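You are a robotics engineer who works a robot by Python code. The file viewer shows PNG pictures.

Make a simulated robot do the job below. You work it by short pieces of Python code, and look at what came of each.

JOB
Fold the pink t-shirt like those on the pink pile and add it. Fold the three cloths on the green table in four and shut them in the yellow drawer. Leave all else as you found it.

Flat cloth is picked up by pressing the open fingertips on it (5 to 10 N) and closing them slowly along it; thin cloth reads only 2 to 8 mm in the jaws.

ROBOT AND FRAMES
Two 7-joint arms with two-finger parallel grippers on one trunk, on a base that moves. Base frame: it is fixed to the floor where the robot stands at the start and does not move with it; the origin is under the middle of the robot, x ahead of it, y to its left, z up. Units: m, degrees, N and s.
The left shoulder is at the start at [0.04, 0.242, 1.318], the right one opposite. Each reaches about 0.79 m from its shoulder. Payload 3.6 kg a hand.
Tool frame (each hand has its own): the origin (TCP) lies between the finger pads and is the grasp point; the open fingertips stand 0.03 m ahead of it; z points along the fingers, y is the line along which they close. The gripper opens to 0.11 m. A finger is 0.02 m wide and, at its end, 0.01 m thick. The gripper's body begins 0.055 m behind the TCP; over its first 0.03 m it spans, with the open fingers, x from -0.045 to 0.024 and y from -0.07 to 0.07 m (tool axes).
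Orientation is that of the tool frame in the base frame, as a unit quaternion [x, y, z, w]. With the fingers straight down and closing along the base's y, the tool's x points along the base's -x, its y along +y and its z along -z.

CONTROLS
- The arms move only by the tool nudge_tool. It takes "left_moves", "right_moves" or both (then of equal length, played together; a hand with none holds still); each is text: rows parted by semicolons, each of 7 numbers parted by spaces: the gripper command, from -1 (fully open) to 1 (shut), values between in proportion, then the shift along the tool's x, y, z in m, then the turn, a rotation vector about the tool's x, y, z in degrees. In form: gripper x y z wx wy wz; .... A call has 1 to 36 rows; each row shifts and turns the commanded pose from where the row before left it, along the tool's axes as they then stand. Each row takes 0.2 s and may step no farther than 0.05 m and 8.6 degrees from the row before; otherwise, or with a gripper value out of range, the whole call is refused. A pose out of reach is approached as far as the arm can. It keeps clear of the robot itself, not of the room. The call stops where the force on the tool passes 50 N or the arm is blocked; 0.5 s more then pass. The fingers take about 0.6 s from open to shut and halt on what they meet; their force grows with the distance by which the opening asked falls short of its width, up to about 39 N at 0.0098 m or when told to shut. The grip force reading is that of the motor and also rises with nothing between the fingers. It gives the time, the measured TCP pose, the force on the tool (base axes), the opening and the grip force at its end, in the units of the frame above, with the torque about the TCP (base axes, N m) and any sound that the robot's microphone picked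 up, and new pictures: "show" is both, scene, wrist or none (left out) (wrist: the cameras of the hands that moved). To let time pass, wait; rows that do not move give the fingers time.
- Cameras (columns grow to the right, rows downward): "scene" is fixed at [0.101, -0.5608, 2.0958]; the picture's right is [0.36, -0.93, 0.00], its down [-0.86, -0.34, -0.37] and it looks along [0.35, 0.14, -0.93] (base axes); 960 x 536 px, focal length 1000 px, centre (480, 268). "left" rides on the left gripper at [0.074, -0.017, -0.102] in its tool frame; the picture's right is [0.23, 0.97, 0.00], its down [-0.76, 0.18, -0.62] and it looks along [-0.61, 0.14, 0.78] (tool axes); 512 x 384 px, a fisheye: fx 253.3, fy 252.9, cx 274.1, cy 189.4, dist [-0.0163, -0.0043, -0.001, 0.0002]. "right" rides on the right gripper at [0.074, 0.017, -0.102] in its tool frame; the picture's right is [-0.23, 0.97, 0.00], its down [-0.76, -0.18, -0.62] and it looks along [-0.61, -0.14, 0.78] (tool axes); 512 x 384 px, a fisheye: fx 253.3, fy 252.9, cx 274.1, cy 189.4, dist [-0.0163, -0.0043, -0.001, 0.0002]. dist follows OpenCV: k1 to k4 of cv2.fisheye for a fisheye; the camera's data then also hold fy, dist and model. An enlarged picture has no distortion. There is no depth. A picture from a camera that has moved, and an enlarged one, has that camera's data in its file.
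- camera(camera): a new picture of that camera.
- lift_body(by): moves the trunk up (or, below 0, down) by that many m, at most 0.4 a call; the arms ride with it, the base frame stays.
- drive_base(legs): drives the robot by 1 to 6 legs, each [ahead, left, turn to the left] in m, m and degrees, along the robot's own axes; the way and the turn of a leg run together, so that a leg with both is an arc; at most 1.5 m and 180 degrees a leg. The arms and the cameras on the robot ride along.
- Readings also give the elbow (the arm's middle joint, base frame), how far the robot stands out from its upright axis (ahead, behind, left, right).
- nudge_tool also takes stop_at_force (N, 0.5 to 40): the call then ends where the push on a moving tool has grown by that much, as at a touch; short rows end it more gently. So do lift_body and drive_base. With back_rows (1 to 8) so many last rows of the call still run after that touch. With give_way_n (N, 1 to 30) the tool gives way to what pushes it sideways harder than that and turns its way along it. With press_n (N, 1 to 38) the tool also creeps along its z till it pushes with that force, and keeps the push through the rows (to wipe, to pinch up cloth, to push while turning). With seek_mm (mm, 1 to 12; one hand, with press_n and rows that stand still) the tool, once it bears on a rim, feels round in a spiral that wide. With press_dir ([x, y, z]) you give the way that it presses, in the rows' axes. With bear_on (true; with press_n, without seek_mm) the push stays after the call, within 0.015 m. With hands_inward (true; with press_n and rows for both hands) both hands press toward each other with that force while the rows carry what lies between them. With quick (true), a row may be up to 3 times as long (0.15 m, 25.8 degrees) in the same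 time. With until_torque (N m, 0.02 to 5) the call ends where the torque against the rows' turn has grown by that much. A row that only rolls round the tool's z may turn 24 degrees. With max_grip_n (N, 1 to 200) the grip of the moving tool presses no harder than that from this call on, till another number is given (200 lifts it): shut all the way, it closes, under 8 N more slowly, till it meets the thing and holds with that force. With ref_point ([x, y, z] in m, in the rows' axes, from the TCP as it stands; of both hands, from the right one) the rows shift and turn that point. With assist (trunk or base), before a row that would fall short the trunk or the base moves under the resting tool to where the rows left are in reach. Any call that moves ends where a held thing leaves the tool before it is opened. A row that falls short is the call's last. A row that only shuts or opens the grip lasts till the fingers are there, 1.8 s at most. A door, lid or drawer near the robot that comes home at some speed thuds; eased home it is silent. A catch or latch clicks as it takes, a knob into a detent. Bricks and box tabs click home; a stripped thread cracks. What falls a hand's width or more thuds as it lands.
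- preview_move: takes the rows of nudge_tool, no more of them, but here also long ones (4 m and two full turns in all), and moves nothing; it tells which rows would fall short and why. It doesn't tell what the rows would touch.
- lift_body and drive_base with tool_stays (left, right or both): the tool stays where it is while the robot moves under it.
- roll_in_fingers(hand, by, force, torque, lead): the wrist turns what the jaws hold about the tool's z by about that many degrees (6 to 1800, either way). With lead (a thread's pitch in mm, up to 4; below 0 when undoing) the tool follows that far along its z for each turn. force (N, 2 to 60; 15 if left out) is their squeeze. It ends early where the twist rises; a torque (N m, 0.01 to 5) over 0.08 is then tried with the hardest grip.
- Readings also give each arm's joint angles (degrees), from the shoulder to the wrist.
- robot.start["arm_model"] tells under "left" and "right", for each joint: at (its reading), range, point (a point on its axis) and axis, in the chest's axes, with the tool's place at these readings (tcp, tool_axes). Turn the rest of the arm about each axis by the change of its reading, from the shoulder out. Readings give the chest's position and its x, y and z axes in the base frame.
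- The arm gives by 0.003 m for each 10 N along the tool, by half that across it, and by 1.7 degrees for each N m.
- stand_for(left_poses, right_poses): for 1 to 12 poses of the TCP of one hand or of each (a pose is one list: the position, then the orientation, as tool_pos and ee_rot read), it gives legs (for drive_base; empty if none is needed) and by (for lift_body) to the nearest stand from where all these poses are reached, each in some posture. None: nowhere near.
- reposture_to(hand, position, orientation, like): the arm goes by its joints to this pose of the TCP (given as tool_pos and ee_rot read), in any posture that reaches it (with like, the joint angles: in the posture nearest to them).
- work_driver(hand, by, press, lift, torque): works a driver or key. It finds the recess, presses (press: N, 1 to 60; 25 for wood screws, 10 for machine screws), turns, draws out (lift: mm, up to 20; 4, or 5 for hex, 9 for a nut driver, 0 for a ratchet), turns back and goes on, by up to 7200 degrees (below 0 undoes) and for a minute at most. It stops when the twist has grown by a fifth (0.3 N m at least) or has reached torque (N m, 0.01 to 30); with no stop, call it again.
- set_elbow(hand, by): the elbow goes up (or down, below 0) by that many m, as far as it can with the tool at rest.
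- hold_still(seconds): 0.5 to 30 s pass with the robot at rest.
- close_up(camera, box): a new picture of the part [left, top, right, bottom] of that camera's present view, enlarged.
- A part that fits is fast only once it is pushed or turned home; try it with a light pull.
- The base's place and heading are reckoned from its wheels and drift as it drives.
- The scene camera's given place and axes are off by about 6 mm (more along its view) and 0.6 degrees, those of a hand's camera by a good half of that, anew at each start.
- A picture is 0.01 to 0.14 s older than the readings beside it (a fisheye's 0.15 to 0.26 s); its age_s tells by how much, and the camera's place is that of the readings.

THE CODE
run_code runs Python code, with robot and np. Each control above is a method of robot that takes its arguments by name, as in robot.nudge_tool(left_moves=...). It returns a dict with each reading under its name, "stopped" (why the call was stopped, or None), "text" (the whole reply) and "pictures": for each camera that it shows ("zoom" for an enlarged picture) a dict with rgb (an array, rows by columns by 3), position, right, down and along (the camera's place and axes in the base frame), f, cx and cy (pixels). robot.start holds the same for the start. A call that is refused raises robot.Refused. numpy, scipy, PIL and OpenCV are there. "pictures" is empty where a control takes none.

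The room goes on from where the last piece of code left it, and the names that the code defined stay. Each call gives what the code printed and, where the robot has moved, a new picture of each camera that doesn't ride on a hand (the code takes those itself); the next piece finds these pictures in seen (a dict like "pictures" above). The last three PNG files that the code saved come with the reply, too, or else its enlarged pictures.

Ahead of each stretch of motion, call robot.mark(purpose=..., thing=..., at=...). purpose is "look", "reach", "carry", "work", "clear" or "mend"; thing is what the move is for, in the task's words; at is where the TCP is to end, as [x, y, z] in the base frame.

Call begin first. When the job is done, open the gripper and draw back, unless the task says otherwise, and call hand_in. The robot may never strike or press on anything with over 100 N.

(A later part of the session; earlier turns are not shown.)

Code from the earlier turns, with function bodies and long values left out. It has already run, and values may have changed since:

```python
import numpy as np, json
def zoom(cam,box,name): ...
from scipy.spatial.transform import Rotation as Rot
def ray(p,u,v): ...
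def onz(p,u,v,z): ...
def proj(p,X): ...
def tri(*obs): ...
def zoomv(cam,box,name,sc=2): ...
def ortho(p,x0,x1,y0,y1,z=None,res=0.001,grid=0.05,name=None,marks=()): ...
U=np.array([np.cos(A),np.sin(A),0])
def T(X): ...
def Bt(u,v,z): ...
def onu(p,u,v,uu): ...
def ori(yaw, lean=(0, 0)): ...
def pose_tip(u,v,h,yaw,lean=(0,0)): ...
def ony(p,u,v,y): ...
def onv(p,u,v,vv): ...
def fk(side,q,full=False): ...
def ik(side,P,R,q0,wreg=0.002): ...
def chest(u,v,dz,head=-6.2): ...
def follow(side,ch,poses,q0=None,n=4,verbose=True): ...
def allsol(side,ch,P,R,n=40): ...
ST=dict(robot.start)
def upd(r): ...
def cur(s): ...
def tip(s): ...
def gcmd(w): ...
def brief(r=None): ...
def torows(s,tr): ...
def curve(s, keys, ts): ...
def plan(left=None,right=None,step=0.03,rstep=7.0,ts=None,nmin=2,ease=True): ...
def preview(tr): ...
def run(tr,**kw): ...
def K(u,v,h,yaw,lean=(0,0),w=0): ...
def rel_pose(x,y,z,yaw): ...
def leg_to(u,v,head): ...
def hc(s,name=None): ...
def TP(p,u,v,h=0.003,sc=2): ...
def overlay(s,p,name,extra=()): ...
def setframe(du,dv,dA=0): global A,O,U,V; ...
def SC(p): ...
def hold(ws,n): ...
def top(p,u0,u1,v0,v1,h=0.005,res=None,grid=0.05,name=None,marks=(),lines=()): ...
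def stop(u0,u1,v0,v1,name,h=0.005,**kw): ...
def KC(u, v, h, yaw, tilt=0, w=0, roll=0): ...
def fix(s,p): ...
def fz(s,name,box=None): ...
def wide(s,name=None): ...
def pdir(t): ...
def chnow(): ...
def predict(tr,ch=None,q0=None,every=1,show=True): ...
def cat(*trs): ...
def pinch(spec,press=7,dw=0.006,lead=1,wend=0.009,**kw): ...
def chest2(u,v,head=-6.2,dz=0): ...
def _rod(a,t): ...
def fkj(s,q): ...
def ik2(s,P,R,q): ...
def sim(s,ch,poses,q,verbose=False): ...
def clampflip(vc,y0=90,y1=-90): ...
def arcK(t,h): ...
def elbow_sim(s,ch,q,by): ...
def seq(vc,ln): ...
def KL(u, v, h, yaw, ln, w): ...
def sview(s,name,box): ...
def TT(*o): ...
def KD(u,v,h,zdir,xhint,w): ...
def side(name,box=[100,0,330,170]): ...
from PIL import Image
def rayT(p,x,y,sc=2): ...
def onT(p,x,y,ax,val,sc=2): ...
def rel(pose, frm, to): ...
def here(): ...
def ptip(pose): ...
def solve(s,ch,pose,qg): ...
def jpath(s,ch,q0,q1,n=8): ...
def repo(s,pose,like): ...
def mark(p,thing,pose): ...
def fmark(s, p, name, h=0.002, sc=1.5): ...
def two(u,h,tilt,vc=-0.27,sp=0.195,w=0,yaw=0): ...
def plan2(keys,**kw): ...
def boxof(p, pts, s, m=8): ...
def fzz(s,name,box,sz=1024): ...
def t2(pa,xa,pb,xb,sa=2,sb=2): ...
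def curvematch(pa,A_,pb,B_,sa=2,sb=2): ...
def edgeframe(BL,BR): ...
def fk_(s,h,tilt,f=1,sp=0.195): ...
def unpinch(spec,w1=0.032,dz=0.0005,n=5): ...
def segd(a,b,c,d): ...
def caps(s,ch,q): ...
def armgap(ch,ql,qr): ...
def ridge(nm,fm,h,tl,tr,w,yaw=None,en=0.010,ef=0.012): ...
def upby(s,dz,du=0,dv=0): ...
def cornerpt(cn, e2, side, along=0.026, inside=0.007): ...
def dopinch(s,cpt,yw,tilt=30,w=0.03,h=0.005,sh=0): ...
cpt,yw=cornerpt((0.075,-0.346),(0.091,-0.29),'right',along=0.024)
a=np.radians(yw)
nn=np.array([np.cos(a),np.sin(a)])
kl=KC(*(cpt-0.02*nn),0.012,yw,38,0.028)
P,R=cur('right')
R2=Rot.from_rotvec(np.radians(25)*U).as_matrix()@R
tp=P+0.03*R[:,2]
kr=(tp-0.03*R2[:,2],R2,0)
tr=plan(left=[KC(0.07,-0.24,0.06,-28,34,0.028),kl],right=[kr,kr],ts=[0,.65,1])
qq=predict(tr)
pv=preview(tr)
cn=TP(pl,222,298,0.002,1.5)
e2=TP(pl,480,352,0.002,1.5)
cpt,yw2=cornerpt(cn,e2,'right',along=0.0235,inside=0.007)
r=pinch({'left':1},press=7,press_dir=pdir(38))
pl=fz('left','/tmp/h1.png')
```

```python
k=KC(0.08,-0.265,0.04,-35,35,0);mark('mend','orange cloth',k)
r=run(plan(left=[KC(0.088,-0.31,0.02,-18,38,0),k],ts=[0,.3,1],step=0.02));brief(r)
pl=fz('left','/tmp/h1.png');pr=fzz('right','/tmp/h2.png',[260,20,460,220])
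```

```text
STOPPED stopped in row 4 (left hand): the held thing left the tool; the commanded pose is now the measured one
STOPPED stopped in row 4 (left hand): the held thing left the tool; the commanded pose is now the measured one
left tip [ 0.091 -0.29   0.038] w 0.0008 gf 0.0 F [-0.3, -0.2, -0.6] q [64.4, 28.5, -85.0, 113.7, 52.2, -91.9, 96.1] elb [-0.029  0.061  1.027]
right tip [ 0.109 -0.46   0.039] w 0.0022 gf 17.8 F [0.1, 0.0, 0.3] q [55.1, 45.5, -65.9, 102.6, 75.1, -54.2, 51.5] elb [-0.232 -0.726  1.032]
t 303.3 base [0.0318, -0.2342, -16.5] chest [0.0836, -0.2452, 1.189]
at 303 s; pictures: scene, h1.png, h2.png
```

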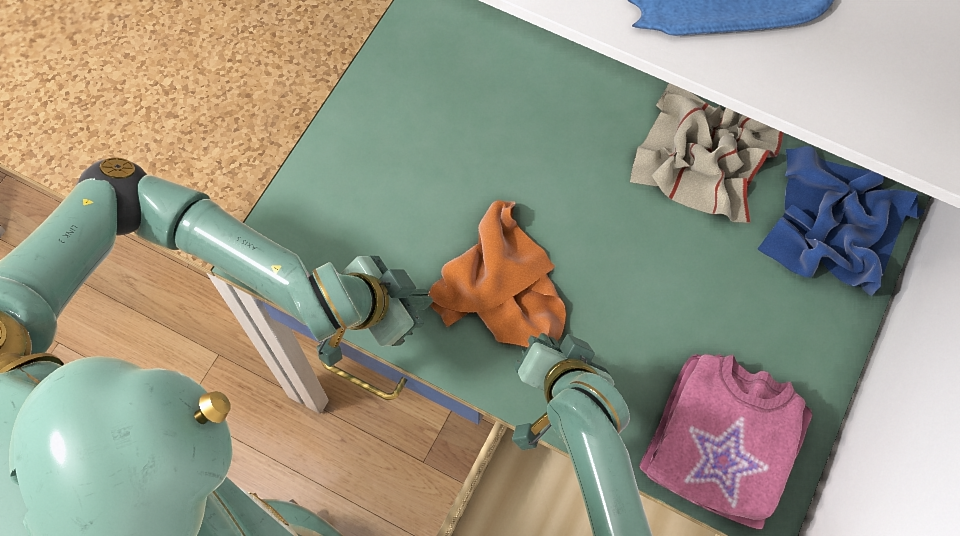

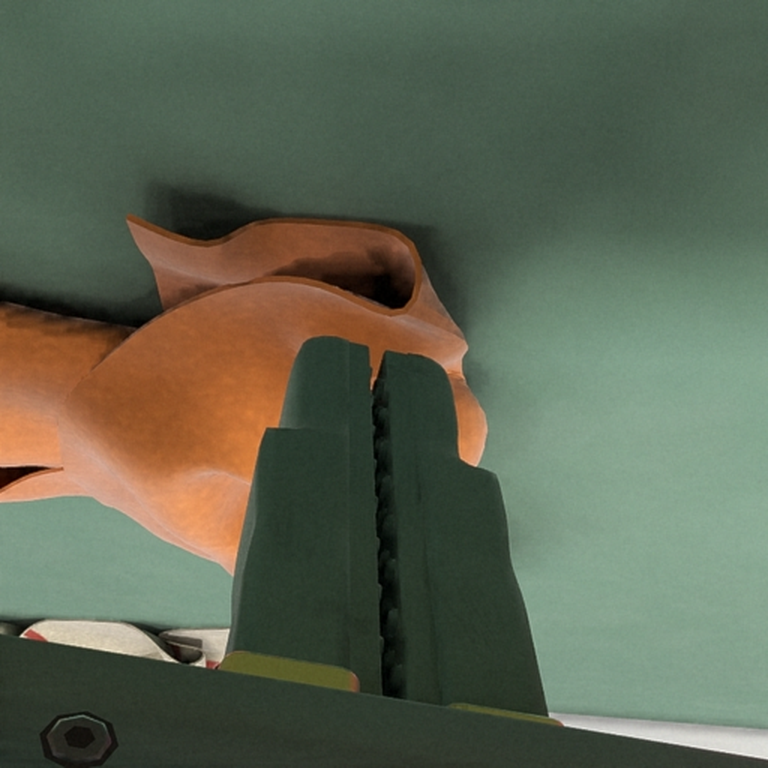

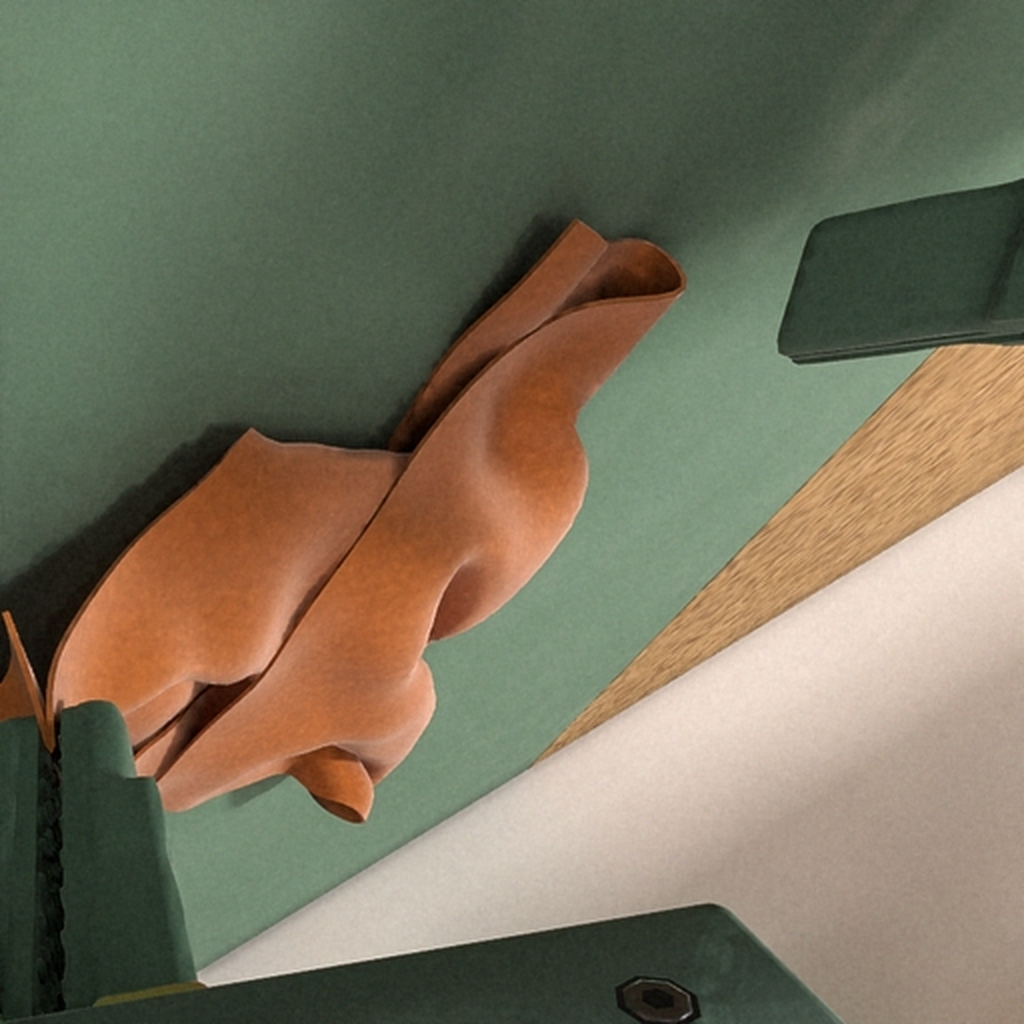

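```python
kl=KC(0.10,-0.17,0.135,-80,75,0.04);kr=KC(0.12,-0.39,0.375,0,35,0)
mark('mend','orange cloth',kr)
tr=plan(left=[KC(0.085,-0.2,0.09,-50,50,0.03),kl],right=[KC(0.12,-0.42,0.16,5,30,0),kr],ts=[0,.42,1],step=0.025);qq=predict(tr);print(armgap(chnow(),qq['left'],qq['right']));pv=preview(tr)
if 'every row is in reach' in pv['text']:
    r=run(tr);brief(r)
    pl=wide('left','/tmp/h1.png');pr=wide('right','/tmp/h2.png')
    ps=SC(robot.close_up(camera='scene',box=[340,160,620,360])['pictures']['zoom']);Image.fromarray(ps['rgb']).save('/tmp/z1.png')
```

```text
left end q [ 102.   63. -131.  108.   23.   33.   29.] maxerr [0. 0.] elbow v min 0.076 z 1.03..1.18 u max -0.03 end elbow [-0.079  0.217  1.178] wrist end [0.064 0.037 1.003] z max 1.04
right end q [ 110.   23.  -72.  101.  113. -119.  105.] maxerr [0. 0.] elbow v min -0.723 z 1.03..1.26 u max -0.10 end elbow [-0.105 -0.638  1.257] wrist end [ 0.002 -0.39   1.362] z max 1.36
(np.float64(0.327), 'body', 'body')
every row is in reach
left tip [ 0.1   -0.172  0.144] w 0.0409 gf 0.1 F [-0.6, -0.1, -0.2] q [105.0, 61.8, -135.4, 108.1, 26.3, 34.5, 25.5] elb [-0.076  0.213  1.186]
right tip [ 0.128 -0.392  0.38 ] w 0.0022 gf 18.2 F [0.1, 0.3, 0.7] q [109.8, 22.7, -71.3, 101.4, 112.9, -119.8, 105.6] elb [-0.105 -0.639  1.256]
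t 307.9 base [0.0318, -0.2342, -16.5] chest [0.0836, -0.2448, 1.1899]
at 309 s; pictures: scene, h1.png, h2.png, z1.png
```

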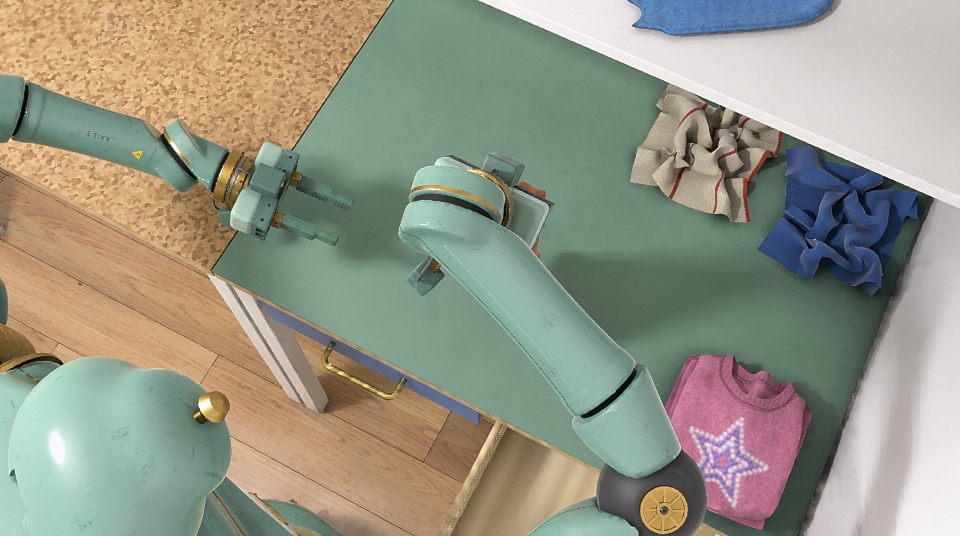

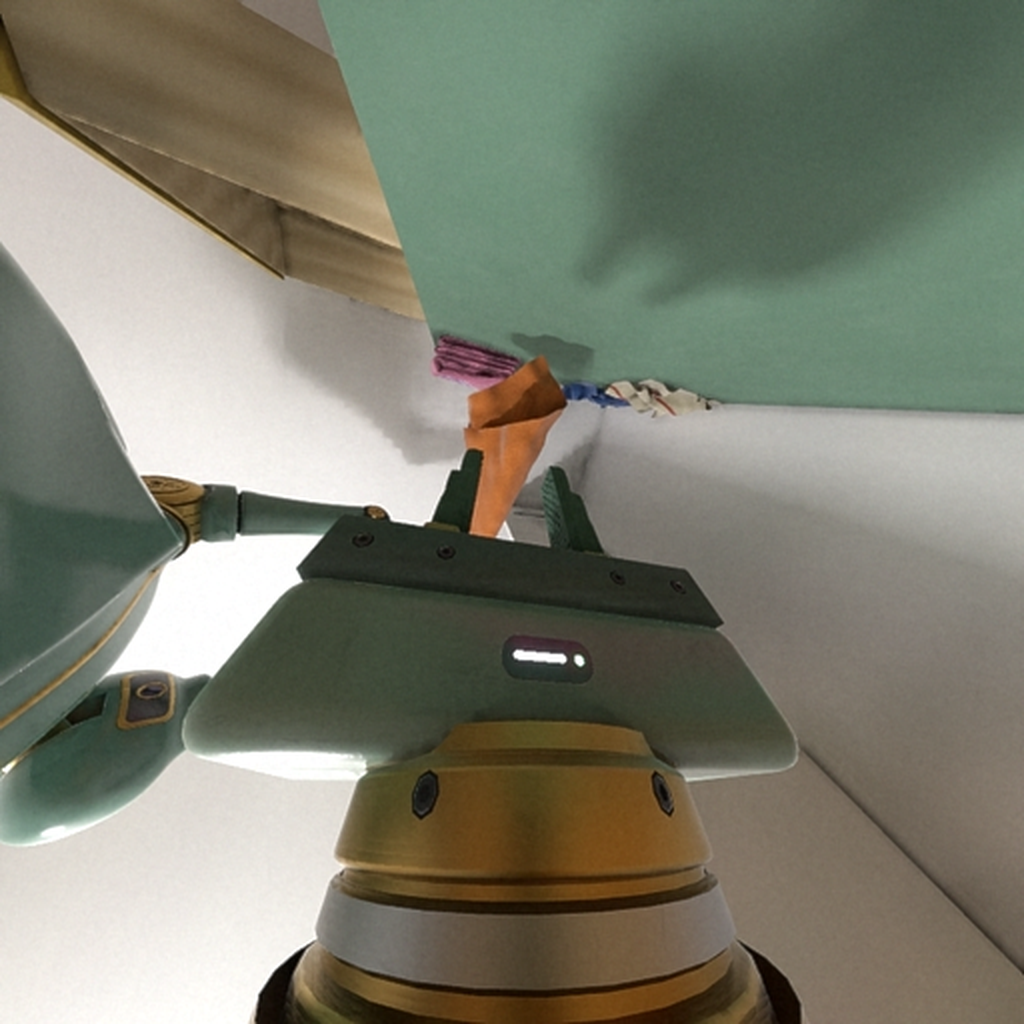

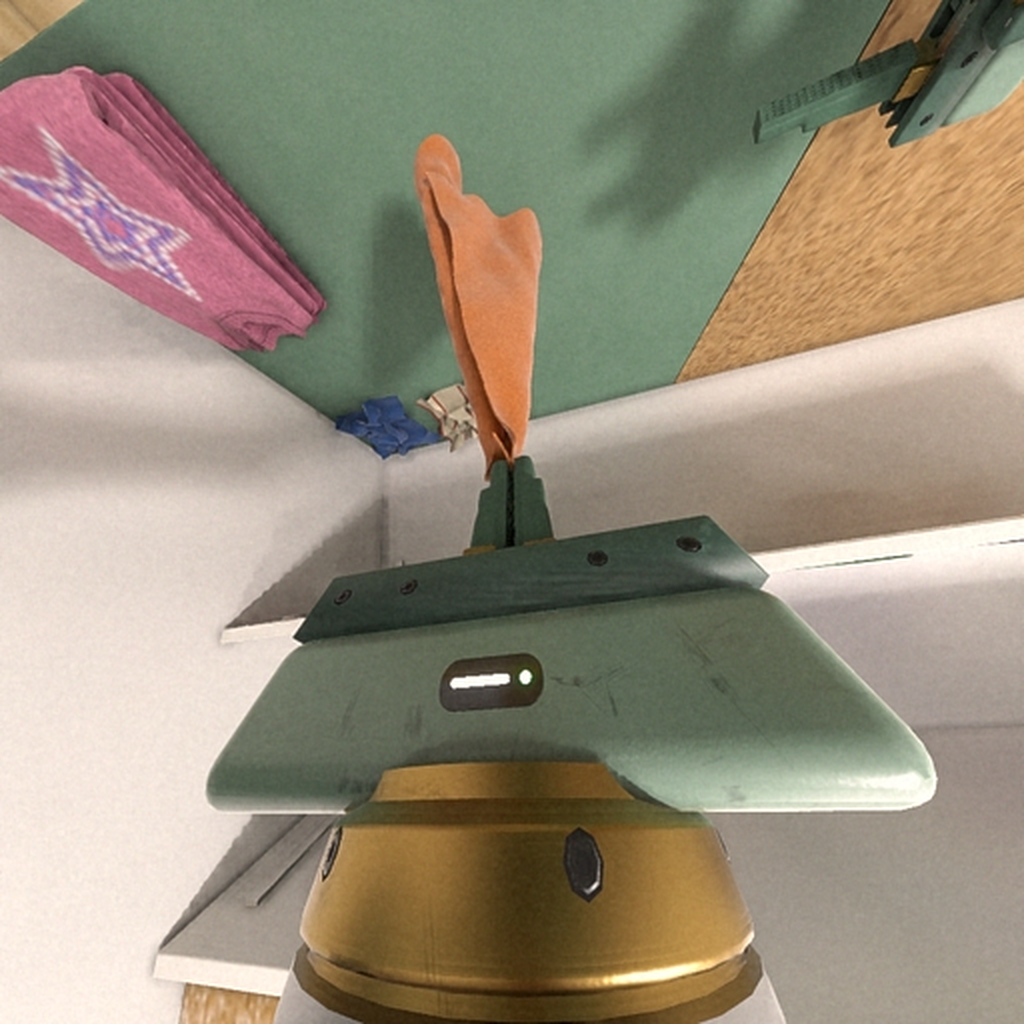

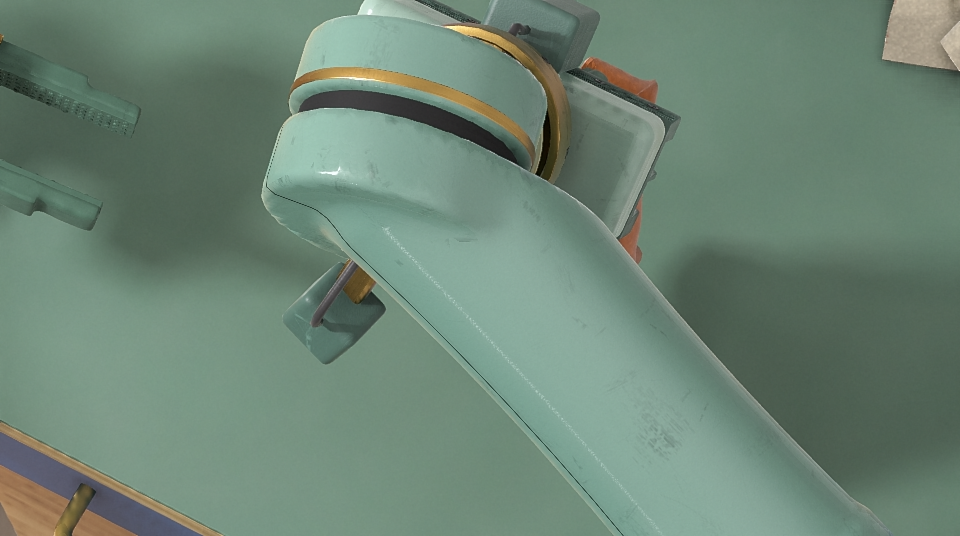

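```python
a=fzz('left','/tmp/h1.png',boxof(pl,[(440,345),(590,345),(440,540),(590,540)],'left',0))
b=fzz('right','/tmp/h2.png',boxof(pr,[(400,125),(560,200),(470,480),(540,480)],'right',0))
```

```text
at 310 s; pictures: h1.png, h2.png
```

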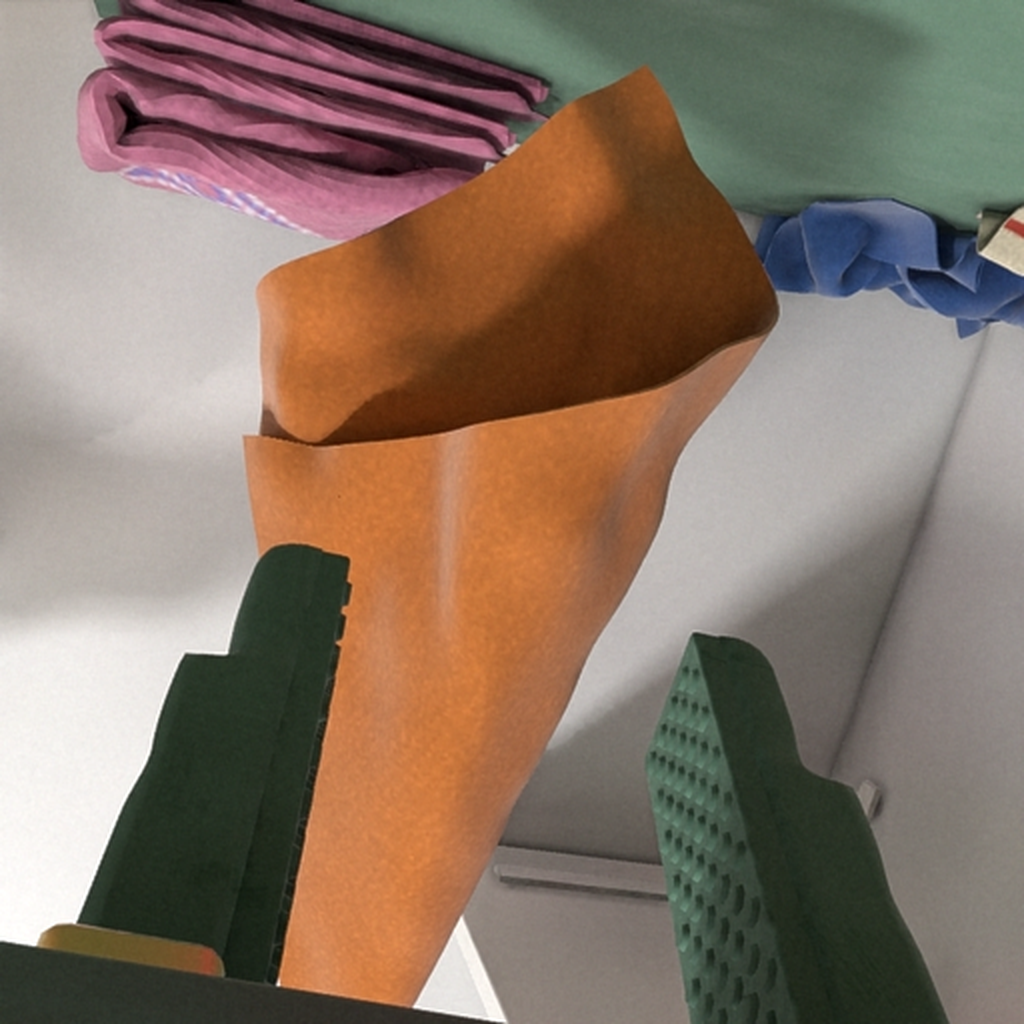

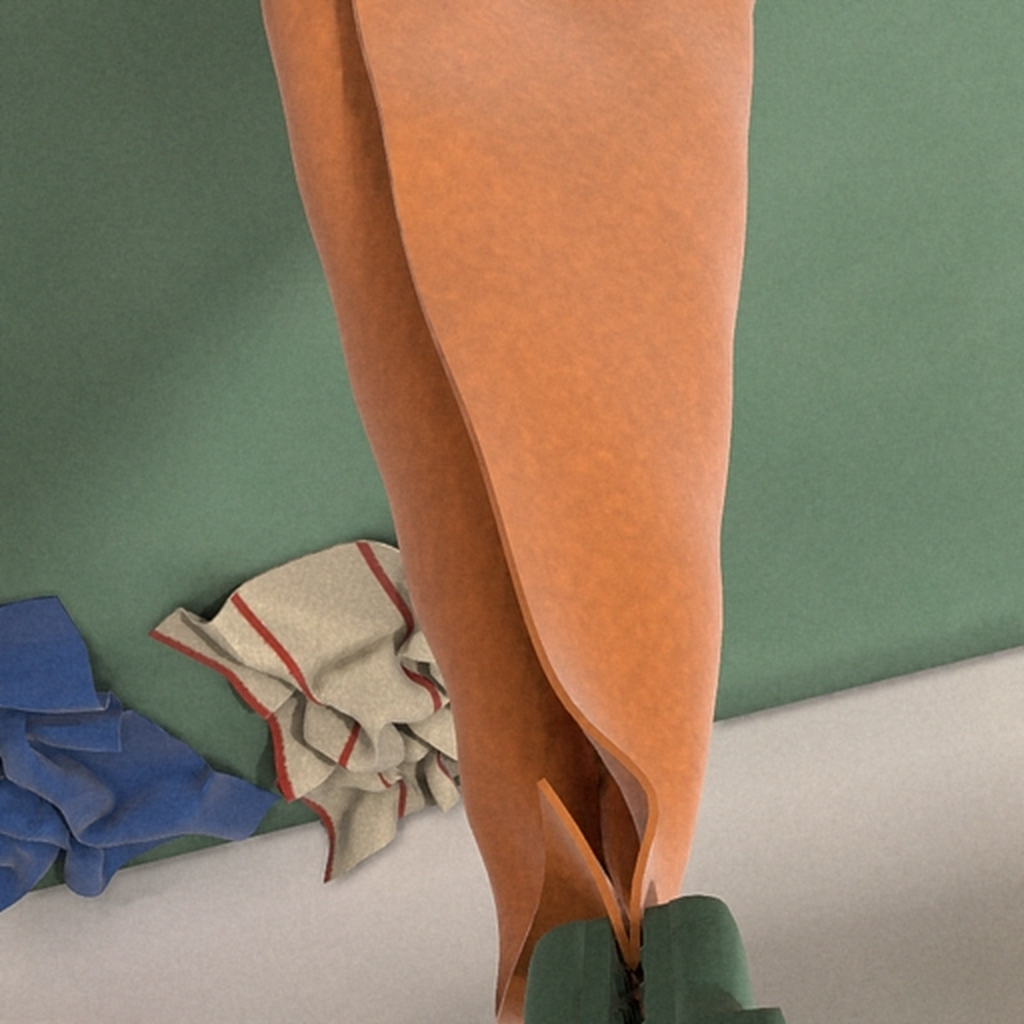

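```python
print('BL',t2(a,(245,436),pr,(428,178)),'lobe',t2(a,(262,285),pr,(437,135)))
kl=KC(0.06,-0.01,0.11,-35,40,0.03)
tr=plan(left=[kl],right=[KC(0.165,-0.21,0.365,0,38,0)],step=0.025);qq=predict(tr);print(armgap(chnow(),qq['left'],qq['right']));pv=preview(tr)
if 'every row is in reach' in pv['text']:
    ke=KC(0.10,-0.50,0.035,0,30,0);mark('mend','orange cloth',ke)
    r=run(tr)
    tr=plan(right=[KC(0.16,-0.26,0.24,0,33,0),KC(0.135,-0.385,0.11,0,30,0),ke],step=0.022);pv=preview(tr)
    if 'every row is in reach' in pv['text']:
        r=run(tr);brief(r)
        zz=stop(0.0,0.35,-0.5,-0.08,'/tmp/t1.png',0.003)
        pl=wide('left','/tmp/h1.png')
```

```text
BL ([np.float64(0.082), np.float64(-0.417), np.float64(0.151)], [0.0013, 0.0013]) lobe ([np.float64(0.079), np.float64(-0.406), np.float64(0.11)], [0.0, 0.0])
left end q [ 121.   92. -137.  138.   59.  -46.   49.] maxerr [0.    0.002] elbow v min 0.221 z 1.17..1.20 u max -0.08 end elbow [-0.217  0.288  1.17 ] wrist end [-0.05   0.067  1.086] z max 1.09
right end q [ 111.  -10.  -75.   71.   99. -113.  104.] maxerr [0. 0.] elbow v min -0.630 z 1.26..1.26 u max -0.07 end elbow [-0.071 -0.465  1.262] wrist end [ 0.037 -0.21   1.346] z max 1.36
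(np.float64(0.23), 'body', 'cam')
every row is in reach
every row is in reach
left tip [ 0.066 -0.015  0.117] w 0.0288 gf 0.0 F [-0.3, -0.1, -0.2] q [-8.8, 50.6, 13.0, 138.0, -151.2, 84.8, 161.8] elb [-0.273  0.229  0.994]
right tip [ 0.108 -0.501  0.04 ] w 0.0022 gf 18.7 F [0.1, 0.3, 0.7] q [72.0, 42.5, -85.6, 107.6, 63.2, -79.3, 84.9] elb [-0.187 -0.72   1.078]
t 322.1 base [0.0318, -0.2342, -16.5] chest [0.0834, -0.2449, 1.1893]
at 322 s; pictures: scene, t1.png, h1.png
```

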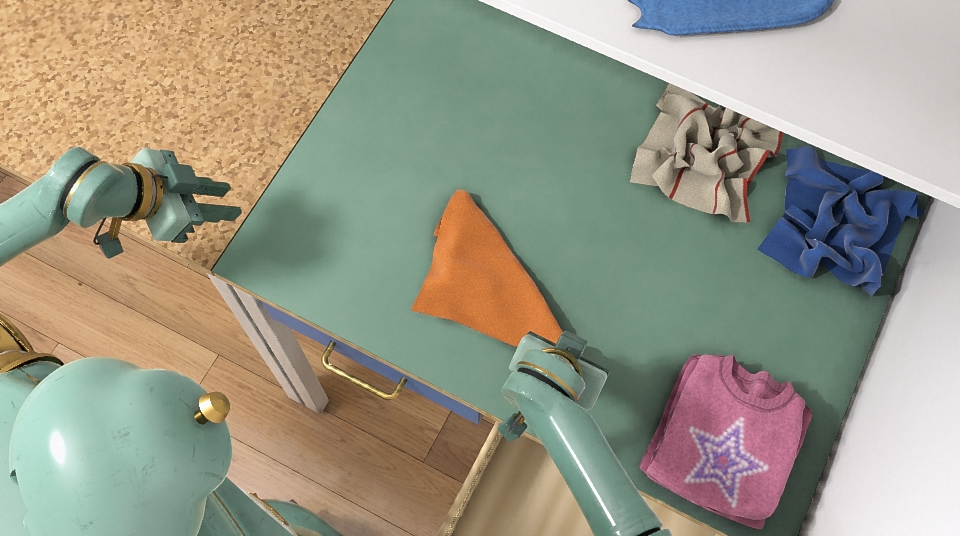

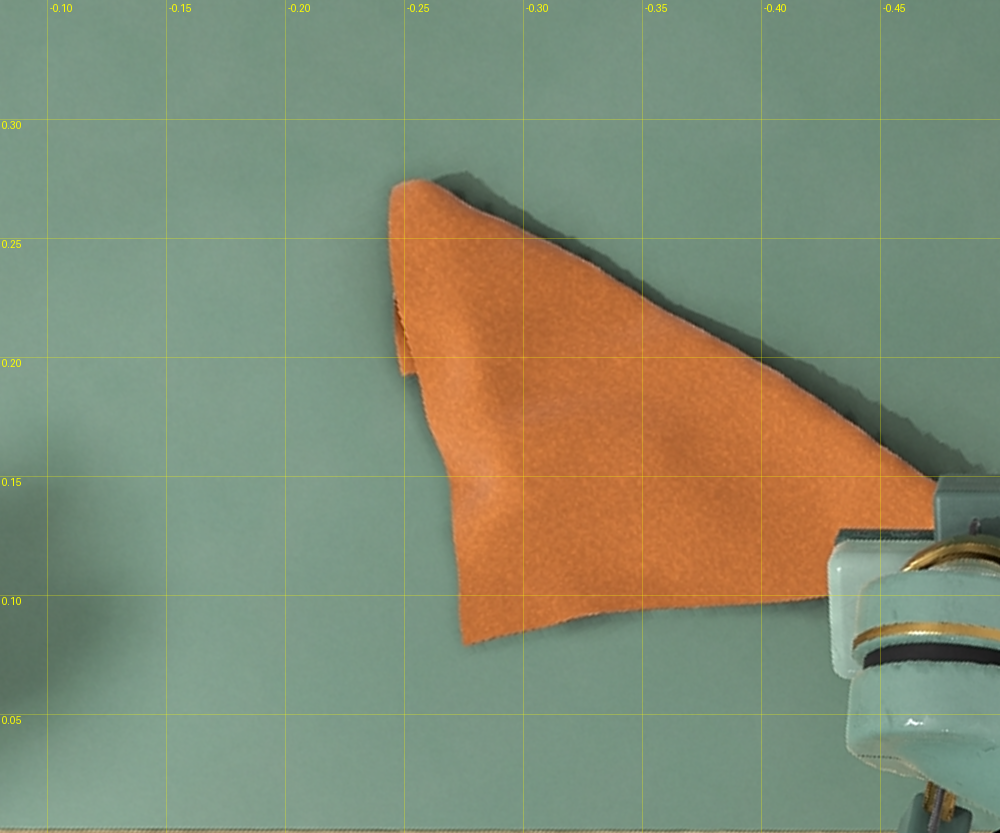

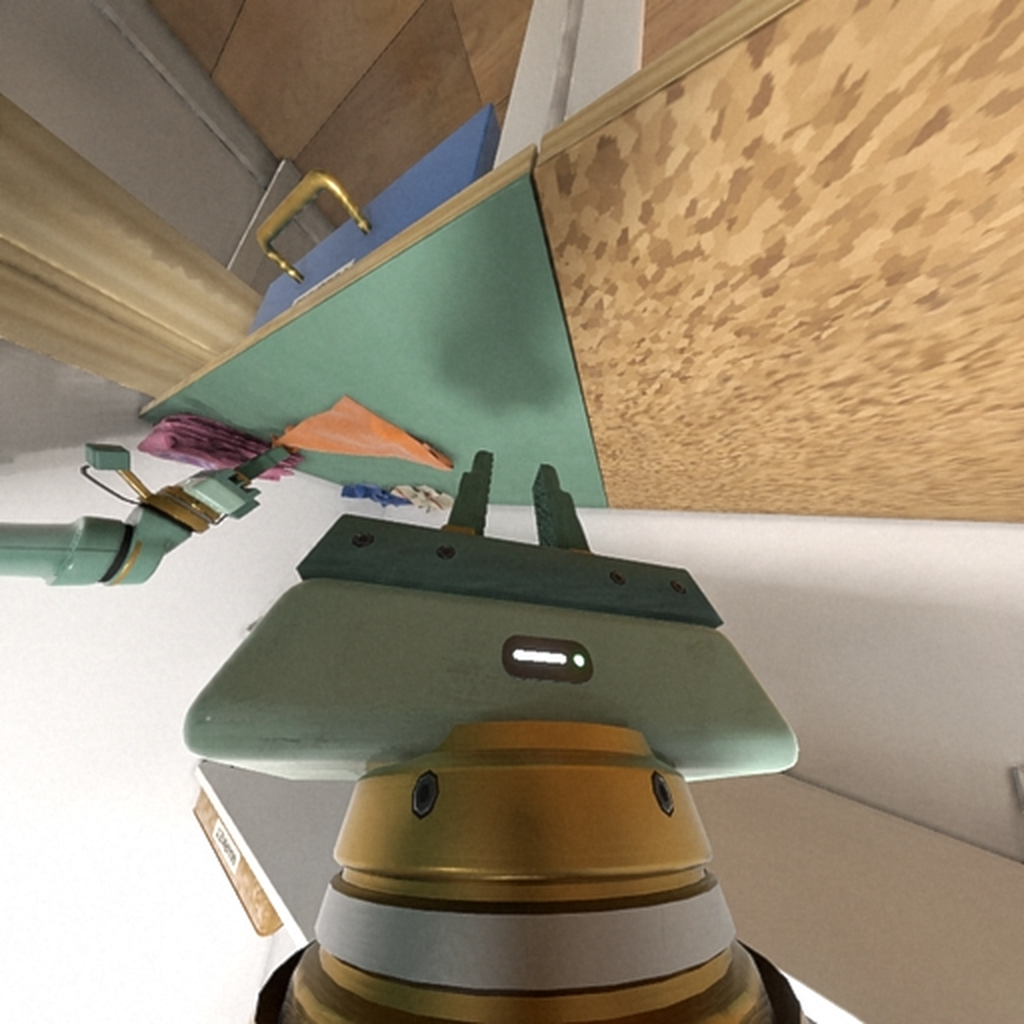

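```python
cpt,yw=cornerpt((0.079,-0.275),(0.091,-0.325),'left');print(cpt,yw)
kl=KC(cpt[0]-0.005,cpt[1]+0.03,0.085,8,30,0.03)
q0=np.array(ST['left_joint angles'])
for g in([62,25,-85,110,60,-100,115],[45,25,-60,110,60,-120,125]):
    q1,e=solve('left',chnow(),kl,g);print(q1.round(0),e);jpath('left',chnow(),q0,q1,8)
tr=plan(left=[kl]);predict(tr);preview(tr)
```

```text
[ 0.09187441 -0.29864846] 13.495733280795811
[  70.   19.  -80.  109.   84. -133.  147.] 1.9406720667454447e-07
0.00 tip [ 0.066 -0.014  0.118] wrist [-0.051  0.067  1.086] elb [-0.273  0.229  0.994]
0.12 tip [ 0.069 -0.139  0.184] wrist [-0.031  0.038  1.07 ] elb [-0.245  0.206  0.971]
0.25 tip [ 0.077 -0.202  0.283] wrist [-0.012 -0.002  1.06 ] elb [-0.211  0.18   0.955]
0.38 tip [ 0.115 -0.214  0.351] wrist [ 0.003 -0.049  1.057] elb [-0.174  0.151  0.948]
0.50 tip [ 0.171 -0.226  0.347] wrist [ 0.012 -0.101  1.061] elb [-0.136  0.122  0.95 ]
0.62 tip [ 0.204 -0.265  0.281] wrist [ 0.014 -0.154  1.068] elb [-0.098  0.091  0.962]
0.75 tip [ 0.184 -0.304  0.19 ] wrist [ 0.008 -0.203  1.076] elb [-0.063  0.061  0.983]
0.88 tip [ 0.134 -0.305  0.117] wrist [-0.002 -0.247  1.081] elb [-0.032  0.032  1.012]
1.00 tip [ 0.095 -0.267  0.09 ] wrist [-0.014 -0.283  1.082] elb [-0.007  0.005  1.048]
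[  51.   11.  -59.  109.   77. -152.  140.] 8.351448473746994e-05
0.00 tip [ 0.066 -0.014  0.118] wrist [-0.051  0.067  1.086] elb [-0.273  0.229  0.994]
0.12 tip [ 0.078 -0.127  0.186] wrist [-0.034  0.045  1.066] elb [-0.255  0.205  0.968]
0.25 tip [ 0.097 -0.172  0.285] wrist [-0.017  0.013  1.051] elb [-0.232  0.178  0.948]
0.38 tip [ 0.145 -0.157  0.344] wrist [-0.002 -0.028  1.043] elb [-0.205  0.148  0.933]
0.50 tip [ 0.204 -0.141  0.321] wrist [ 0.01  -0.075  1.041] elb [-0.175  0.116  0.926]
0.62 tip [ 0.232 -0.167  0.239] wrist [ 0.015 -0.127  1.046] elb [-0.145  0.082  0.926]
0.75 tip [ 0.204 -0.218  0.151] wrist [ 0.014 -0.181  1.056] elb [-0.115  0.047  0.933]
0.88 tip [ 0.142 -0.254  0.098] wrist [ 0.004 -0.233  1.069] elb [-0.087  0.013  0.947]
1.00 tip [ 0.095 -0.268  0.09 ] wrist [-0.014 -0.283  1.082] elb [-0.063 -0.021  0.968]
left end q [  51.   23.  -39.   97. -162.  116.  170.] maxerr [ 0.065 46.989] elbow v min 0.047 z 0.94..0.99 u max -0.06 end elbow [-0.055  0.047  0.987] wrist end [ 0.123 -0.156  1.091] z max 1.09
left hand would fall short: row 2, 3, 4, 5, 6, 7, 8, 9, 10 (row 2: joint 5, 7 at its end (1 is at the shoulder); short by 0.011 m and 2.0 degrees; another posture of the arm reaches the last pose; with assist the robot looks for a place from which the rows are in reach)
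at 322 s; pictures: scene
```

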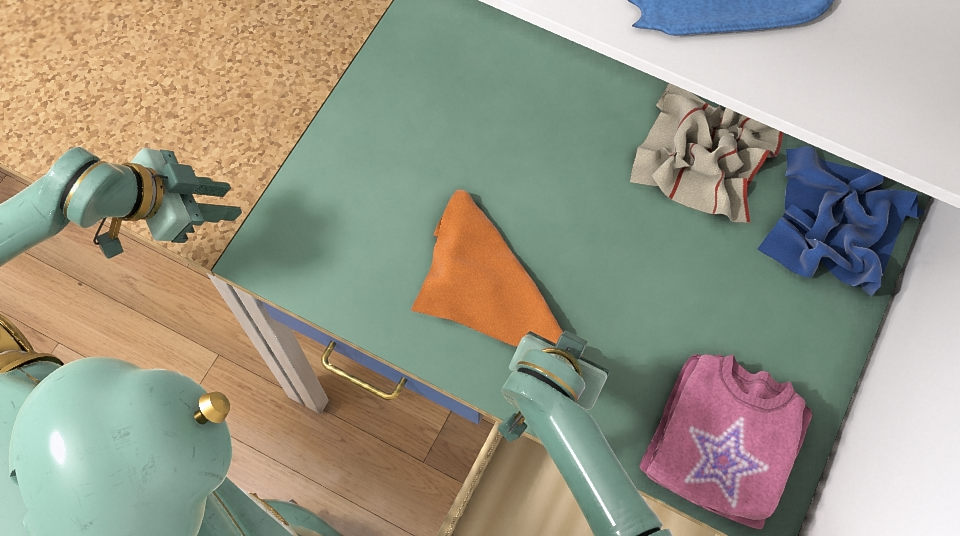

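```python
mark('mend','orange cloth',KC(*cpt,0.02,8,30,0.03))
for hh in(0.085,0.17,0.24):
    kl=KC(cpt[0]-0.005,cpt[1]+0.04,hh,5,30,0.03)
    q1,e=solve('left',chnow(),kl,[68,22,-82,110,80,-125,140])
    try:
        r=repo('left',kl,q1);brief(r);print('ok at',hh);break
    except robot.Refused as ex: print(hh,'refused',ex)
```

```text
left tip [ 0.095 -0.258  0.089] w 0.0288 gf 0.0 F [0.0, -0.1, -0.4] q [71.5, 21.7, -81.0, 112.1, 82.4, -128.4, 142.5] elb [-0.006  0.022  1.055]
right tip [ 0.109 -0.5    0.041] w 0.0022 gf 18.1 F [0.2, 0.0, 1.1] q [72.1, 42.4, -85.6, 107.5, 63.3, -79.4, 84.9] elb [-0.187 -0.719  1.078]
t 327.1 base [0.0318, -0.2342, -16.5] chest [0.0835, -0.245, 1.1894]
ok at 0.085
at 327 s; pictures: scene
```

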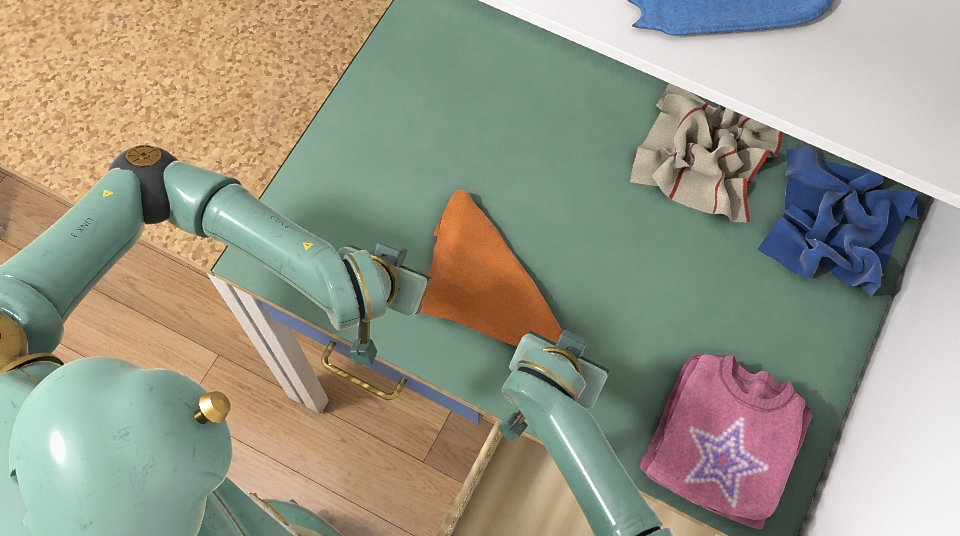

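```python
k=KC(cpt[0]-0.001,cpt[1]+0.002,0.018,9,30,0.03);mark('mend','orange cloth',k)
tr=plan(left=[k],step=0.022);pv=preview(tr)
if 'every row is in reach' in pv['text']:
    r=run(tr);brief(r)
    pl=fz('left','/tmp/h1.png');fmark('left',pl,'/tmp/h1.png')
```

```text
every row is in reach
left tip [ 0.1   -0.296  0.023] w 0.0288 gf 0.1 F [-0.1, -0.1, -0.3] q [65.9, 12.9, -84.4, 97.2, 69.9, -120.2, 140.2] elb [-0.021 -0.024  1.022]
right tip [ 0.109 -0.5    0.041] w 0.0022 gf 17.9 F [0.3, 0.0, 1.0] q [72.1, 42.4, -85.6, 107.5, 63.3, -79.4, 84.9] elb [-0.187 -0.719  1.078]
t 328.6 base [0.0318, -0.2342, -16.5] chest [0.0835, -0.245, 1.1894]
at 329 s; pictures: scene, h1.png
```

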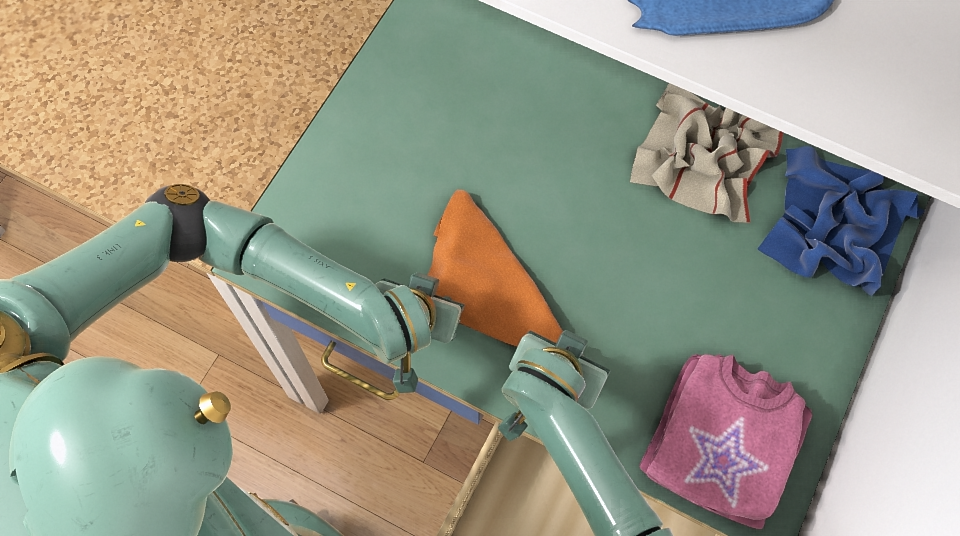

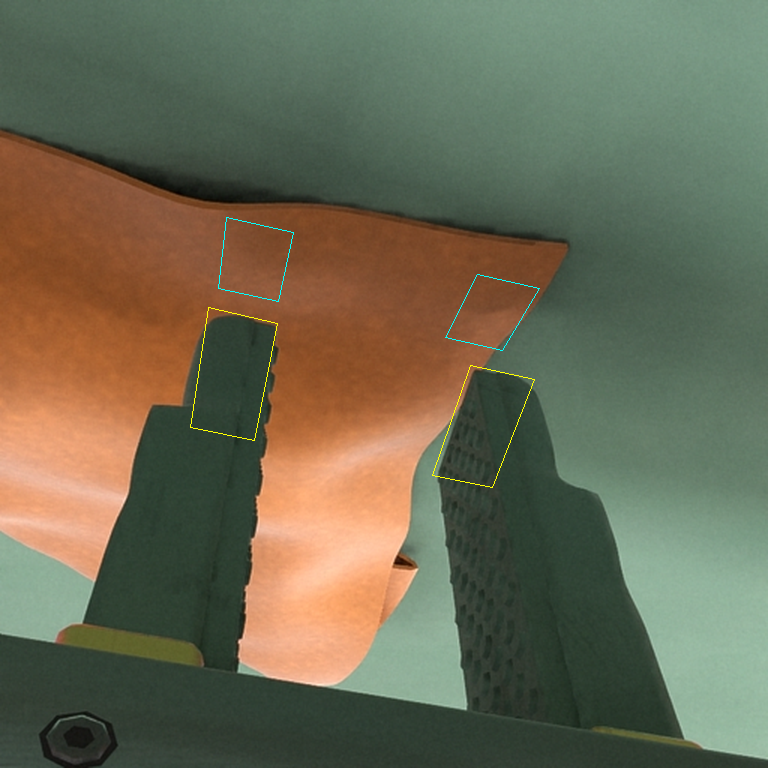

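```python
r=dopinch('left',(cpt[0]+0.0005,cpt[1]+0.001),9)
pl=fz('left','/tmp/h0.png')
if ST['left_grip_force']>10:
    keys=[two(0.095,0.06,30,-0.385,0.2,yaw=3),two(0.06,0.19,30,-0.32,0.2),two(0.02,0.298,27,-0.278,0.2)]
    mark('work','orange cloth',keys[-1][1])
    tr=plan2(keys);pv=preview(tr)
    if 'every row is in reach' in pv['text']:
        r=run(tr);brief(r)
        pl=wide('left','/tmp/h1.png');pr=wide('right','/tmp/h2.png')
```

```text
pressed [ 0.101 -0.296  0.007] [-0.6, 0.4, 6.9]
pinched [ 0.1   -0.298  0.007] w 0.0028 gf 13.5 337.7
every row is in reach
left tip [ 0.031 -0.178  0.301] w 0.0025 gf 12.1 F [-0.4, -1.7, -0.4] q [113.8, 37.5, -80.0, 132.7, 133.2, -129.6, 150.7] elb [-0.007  0.101  1.26 ]
right tip [ 0.031 -0.378  0.302] w 0.0022 gf 18.2 F [0.2, 1.6, 0.8] q [112.6, 27.3, -81.6, 121.5, 119.7, -114.9, 121.6] elb [-0.119 -0.659  1.26 ]
t 340.8 base [0.0318, -0.2342, -16.5] chest [0.084, -0.245, 1.1879]
at 342 s; pictures: scene, h0.png, h1.png, h2.png
```

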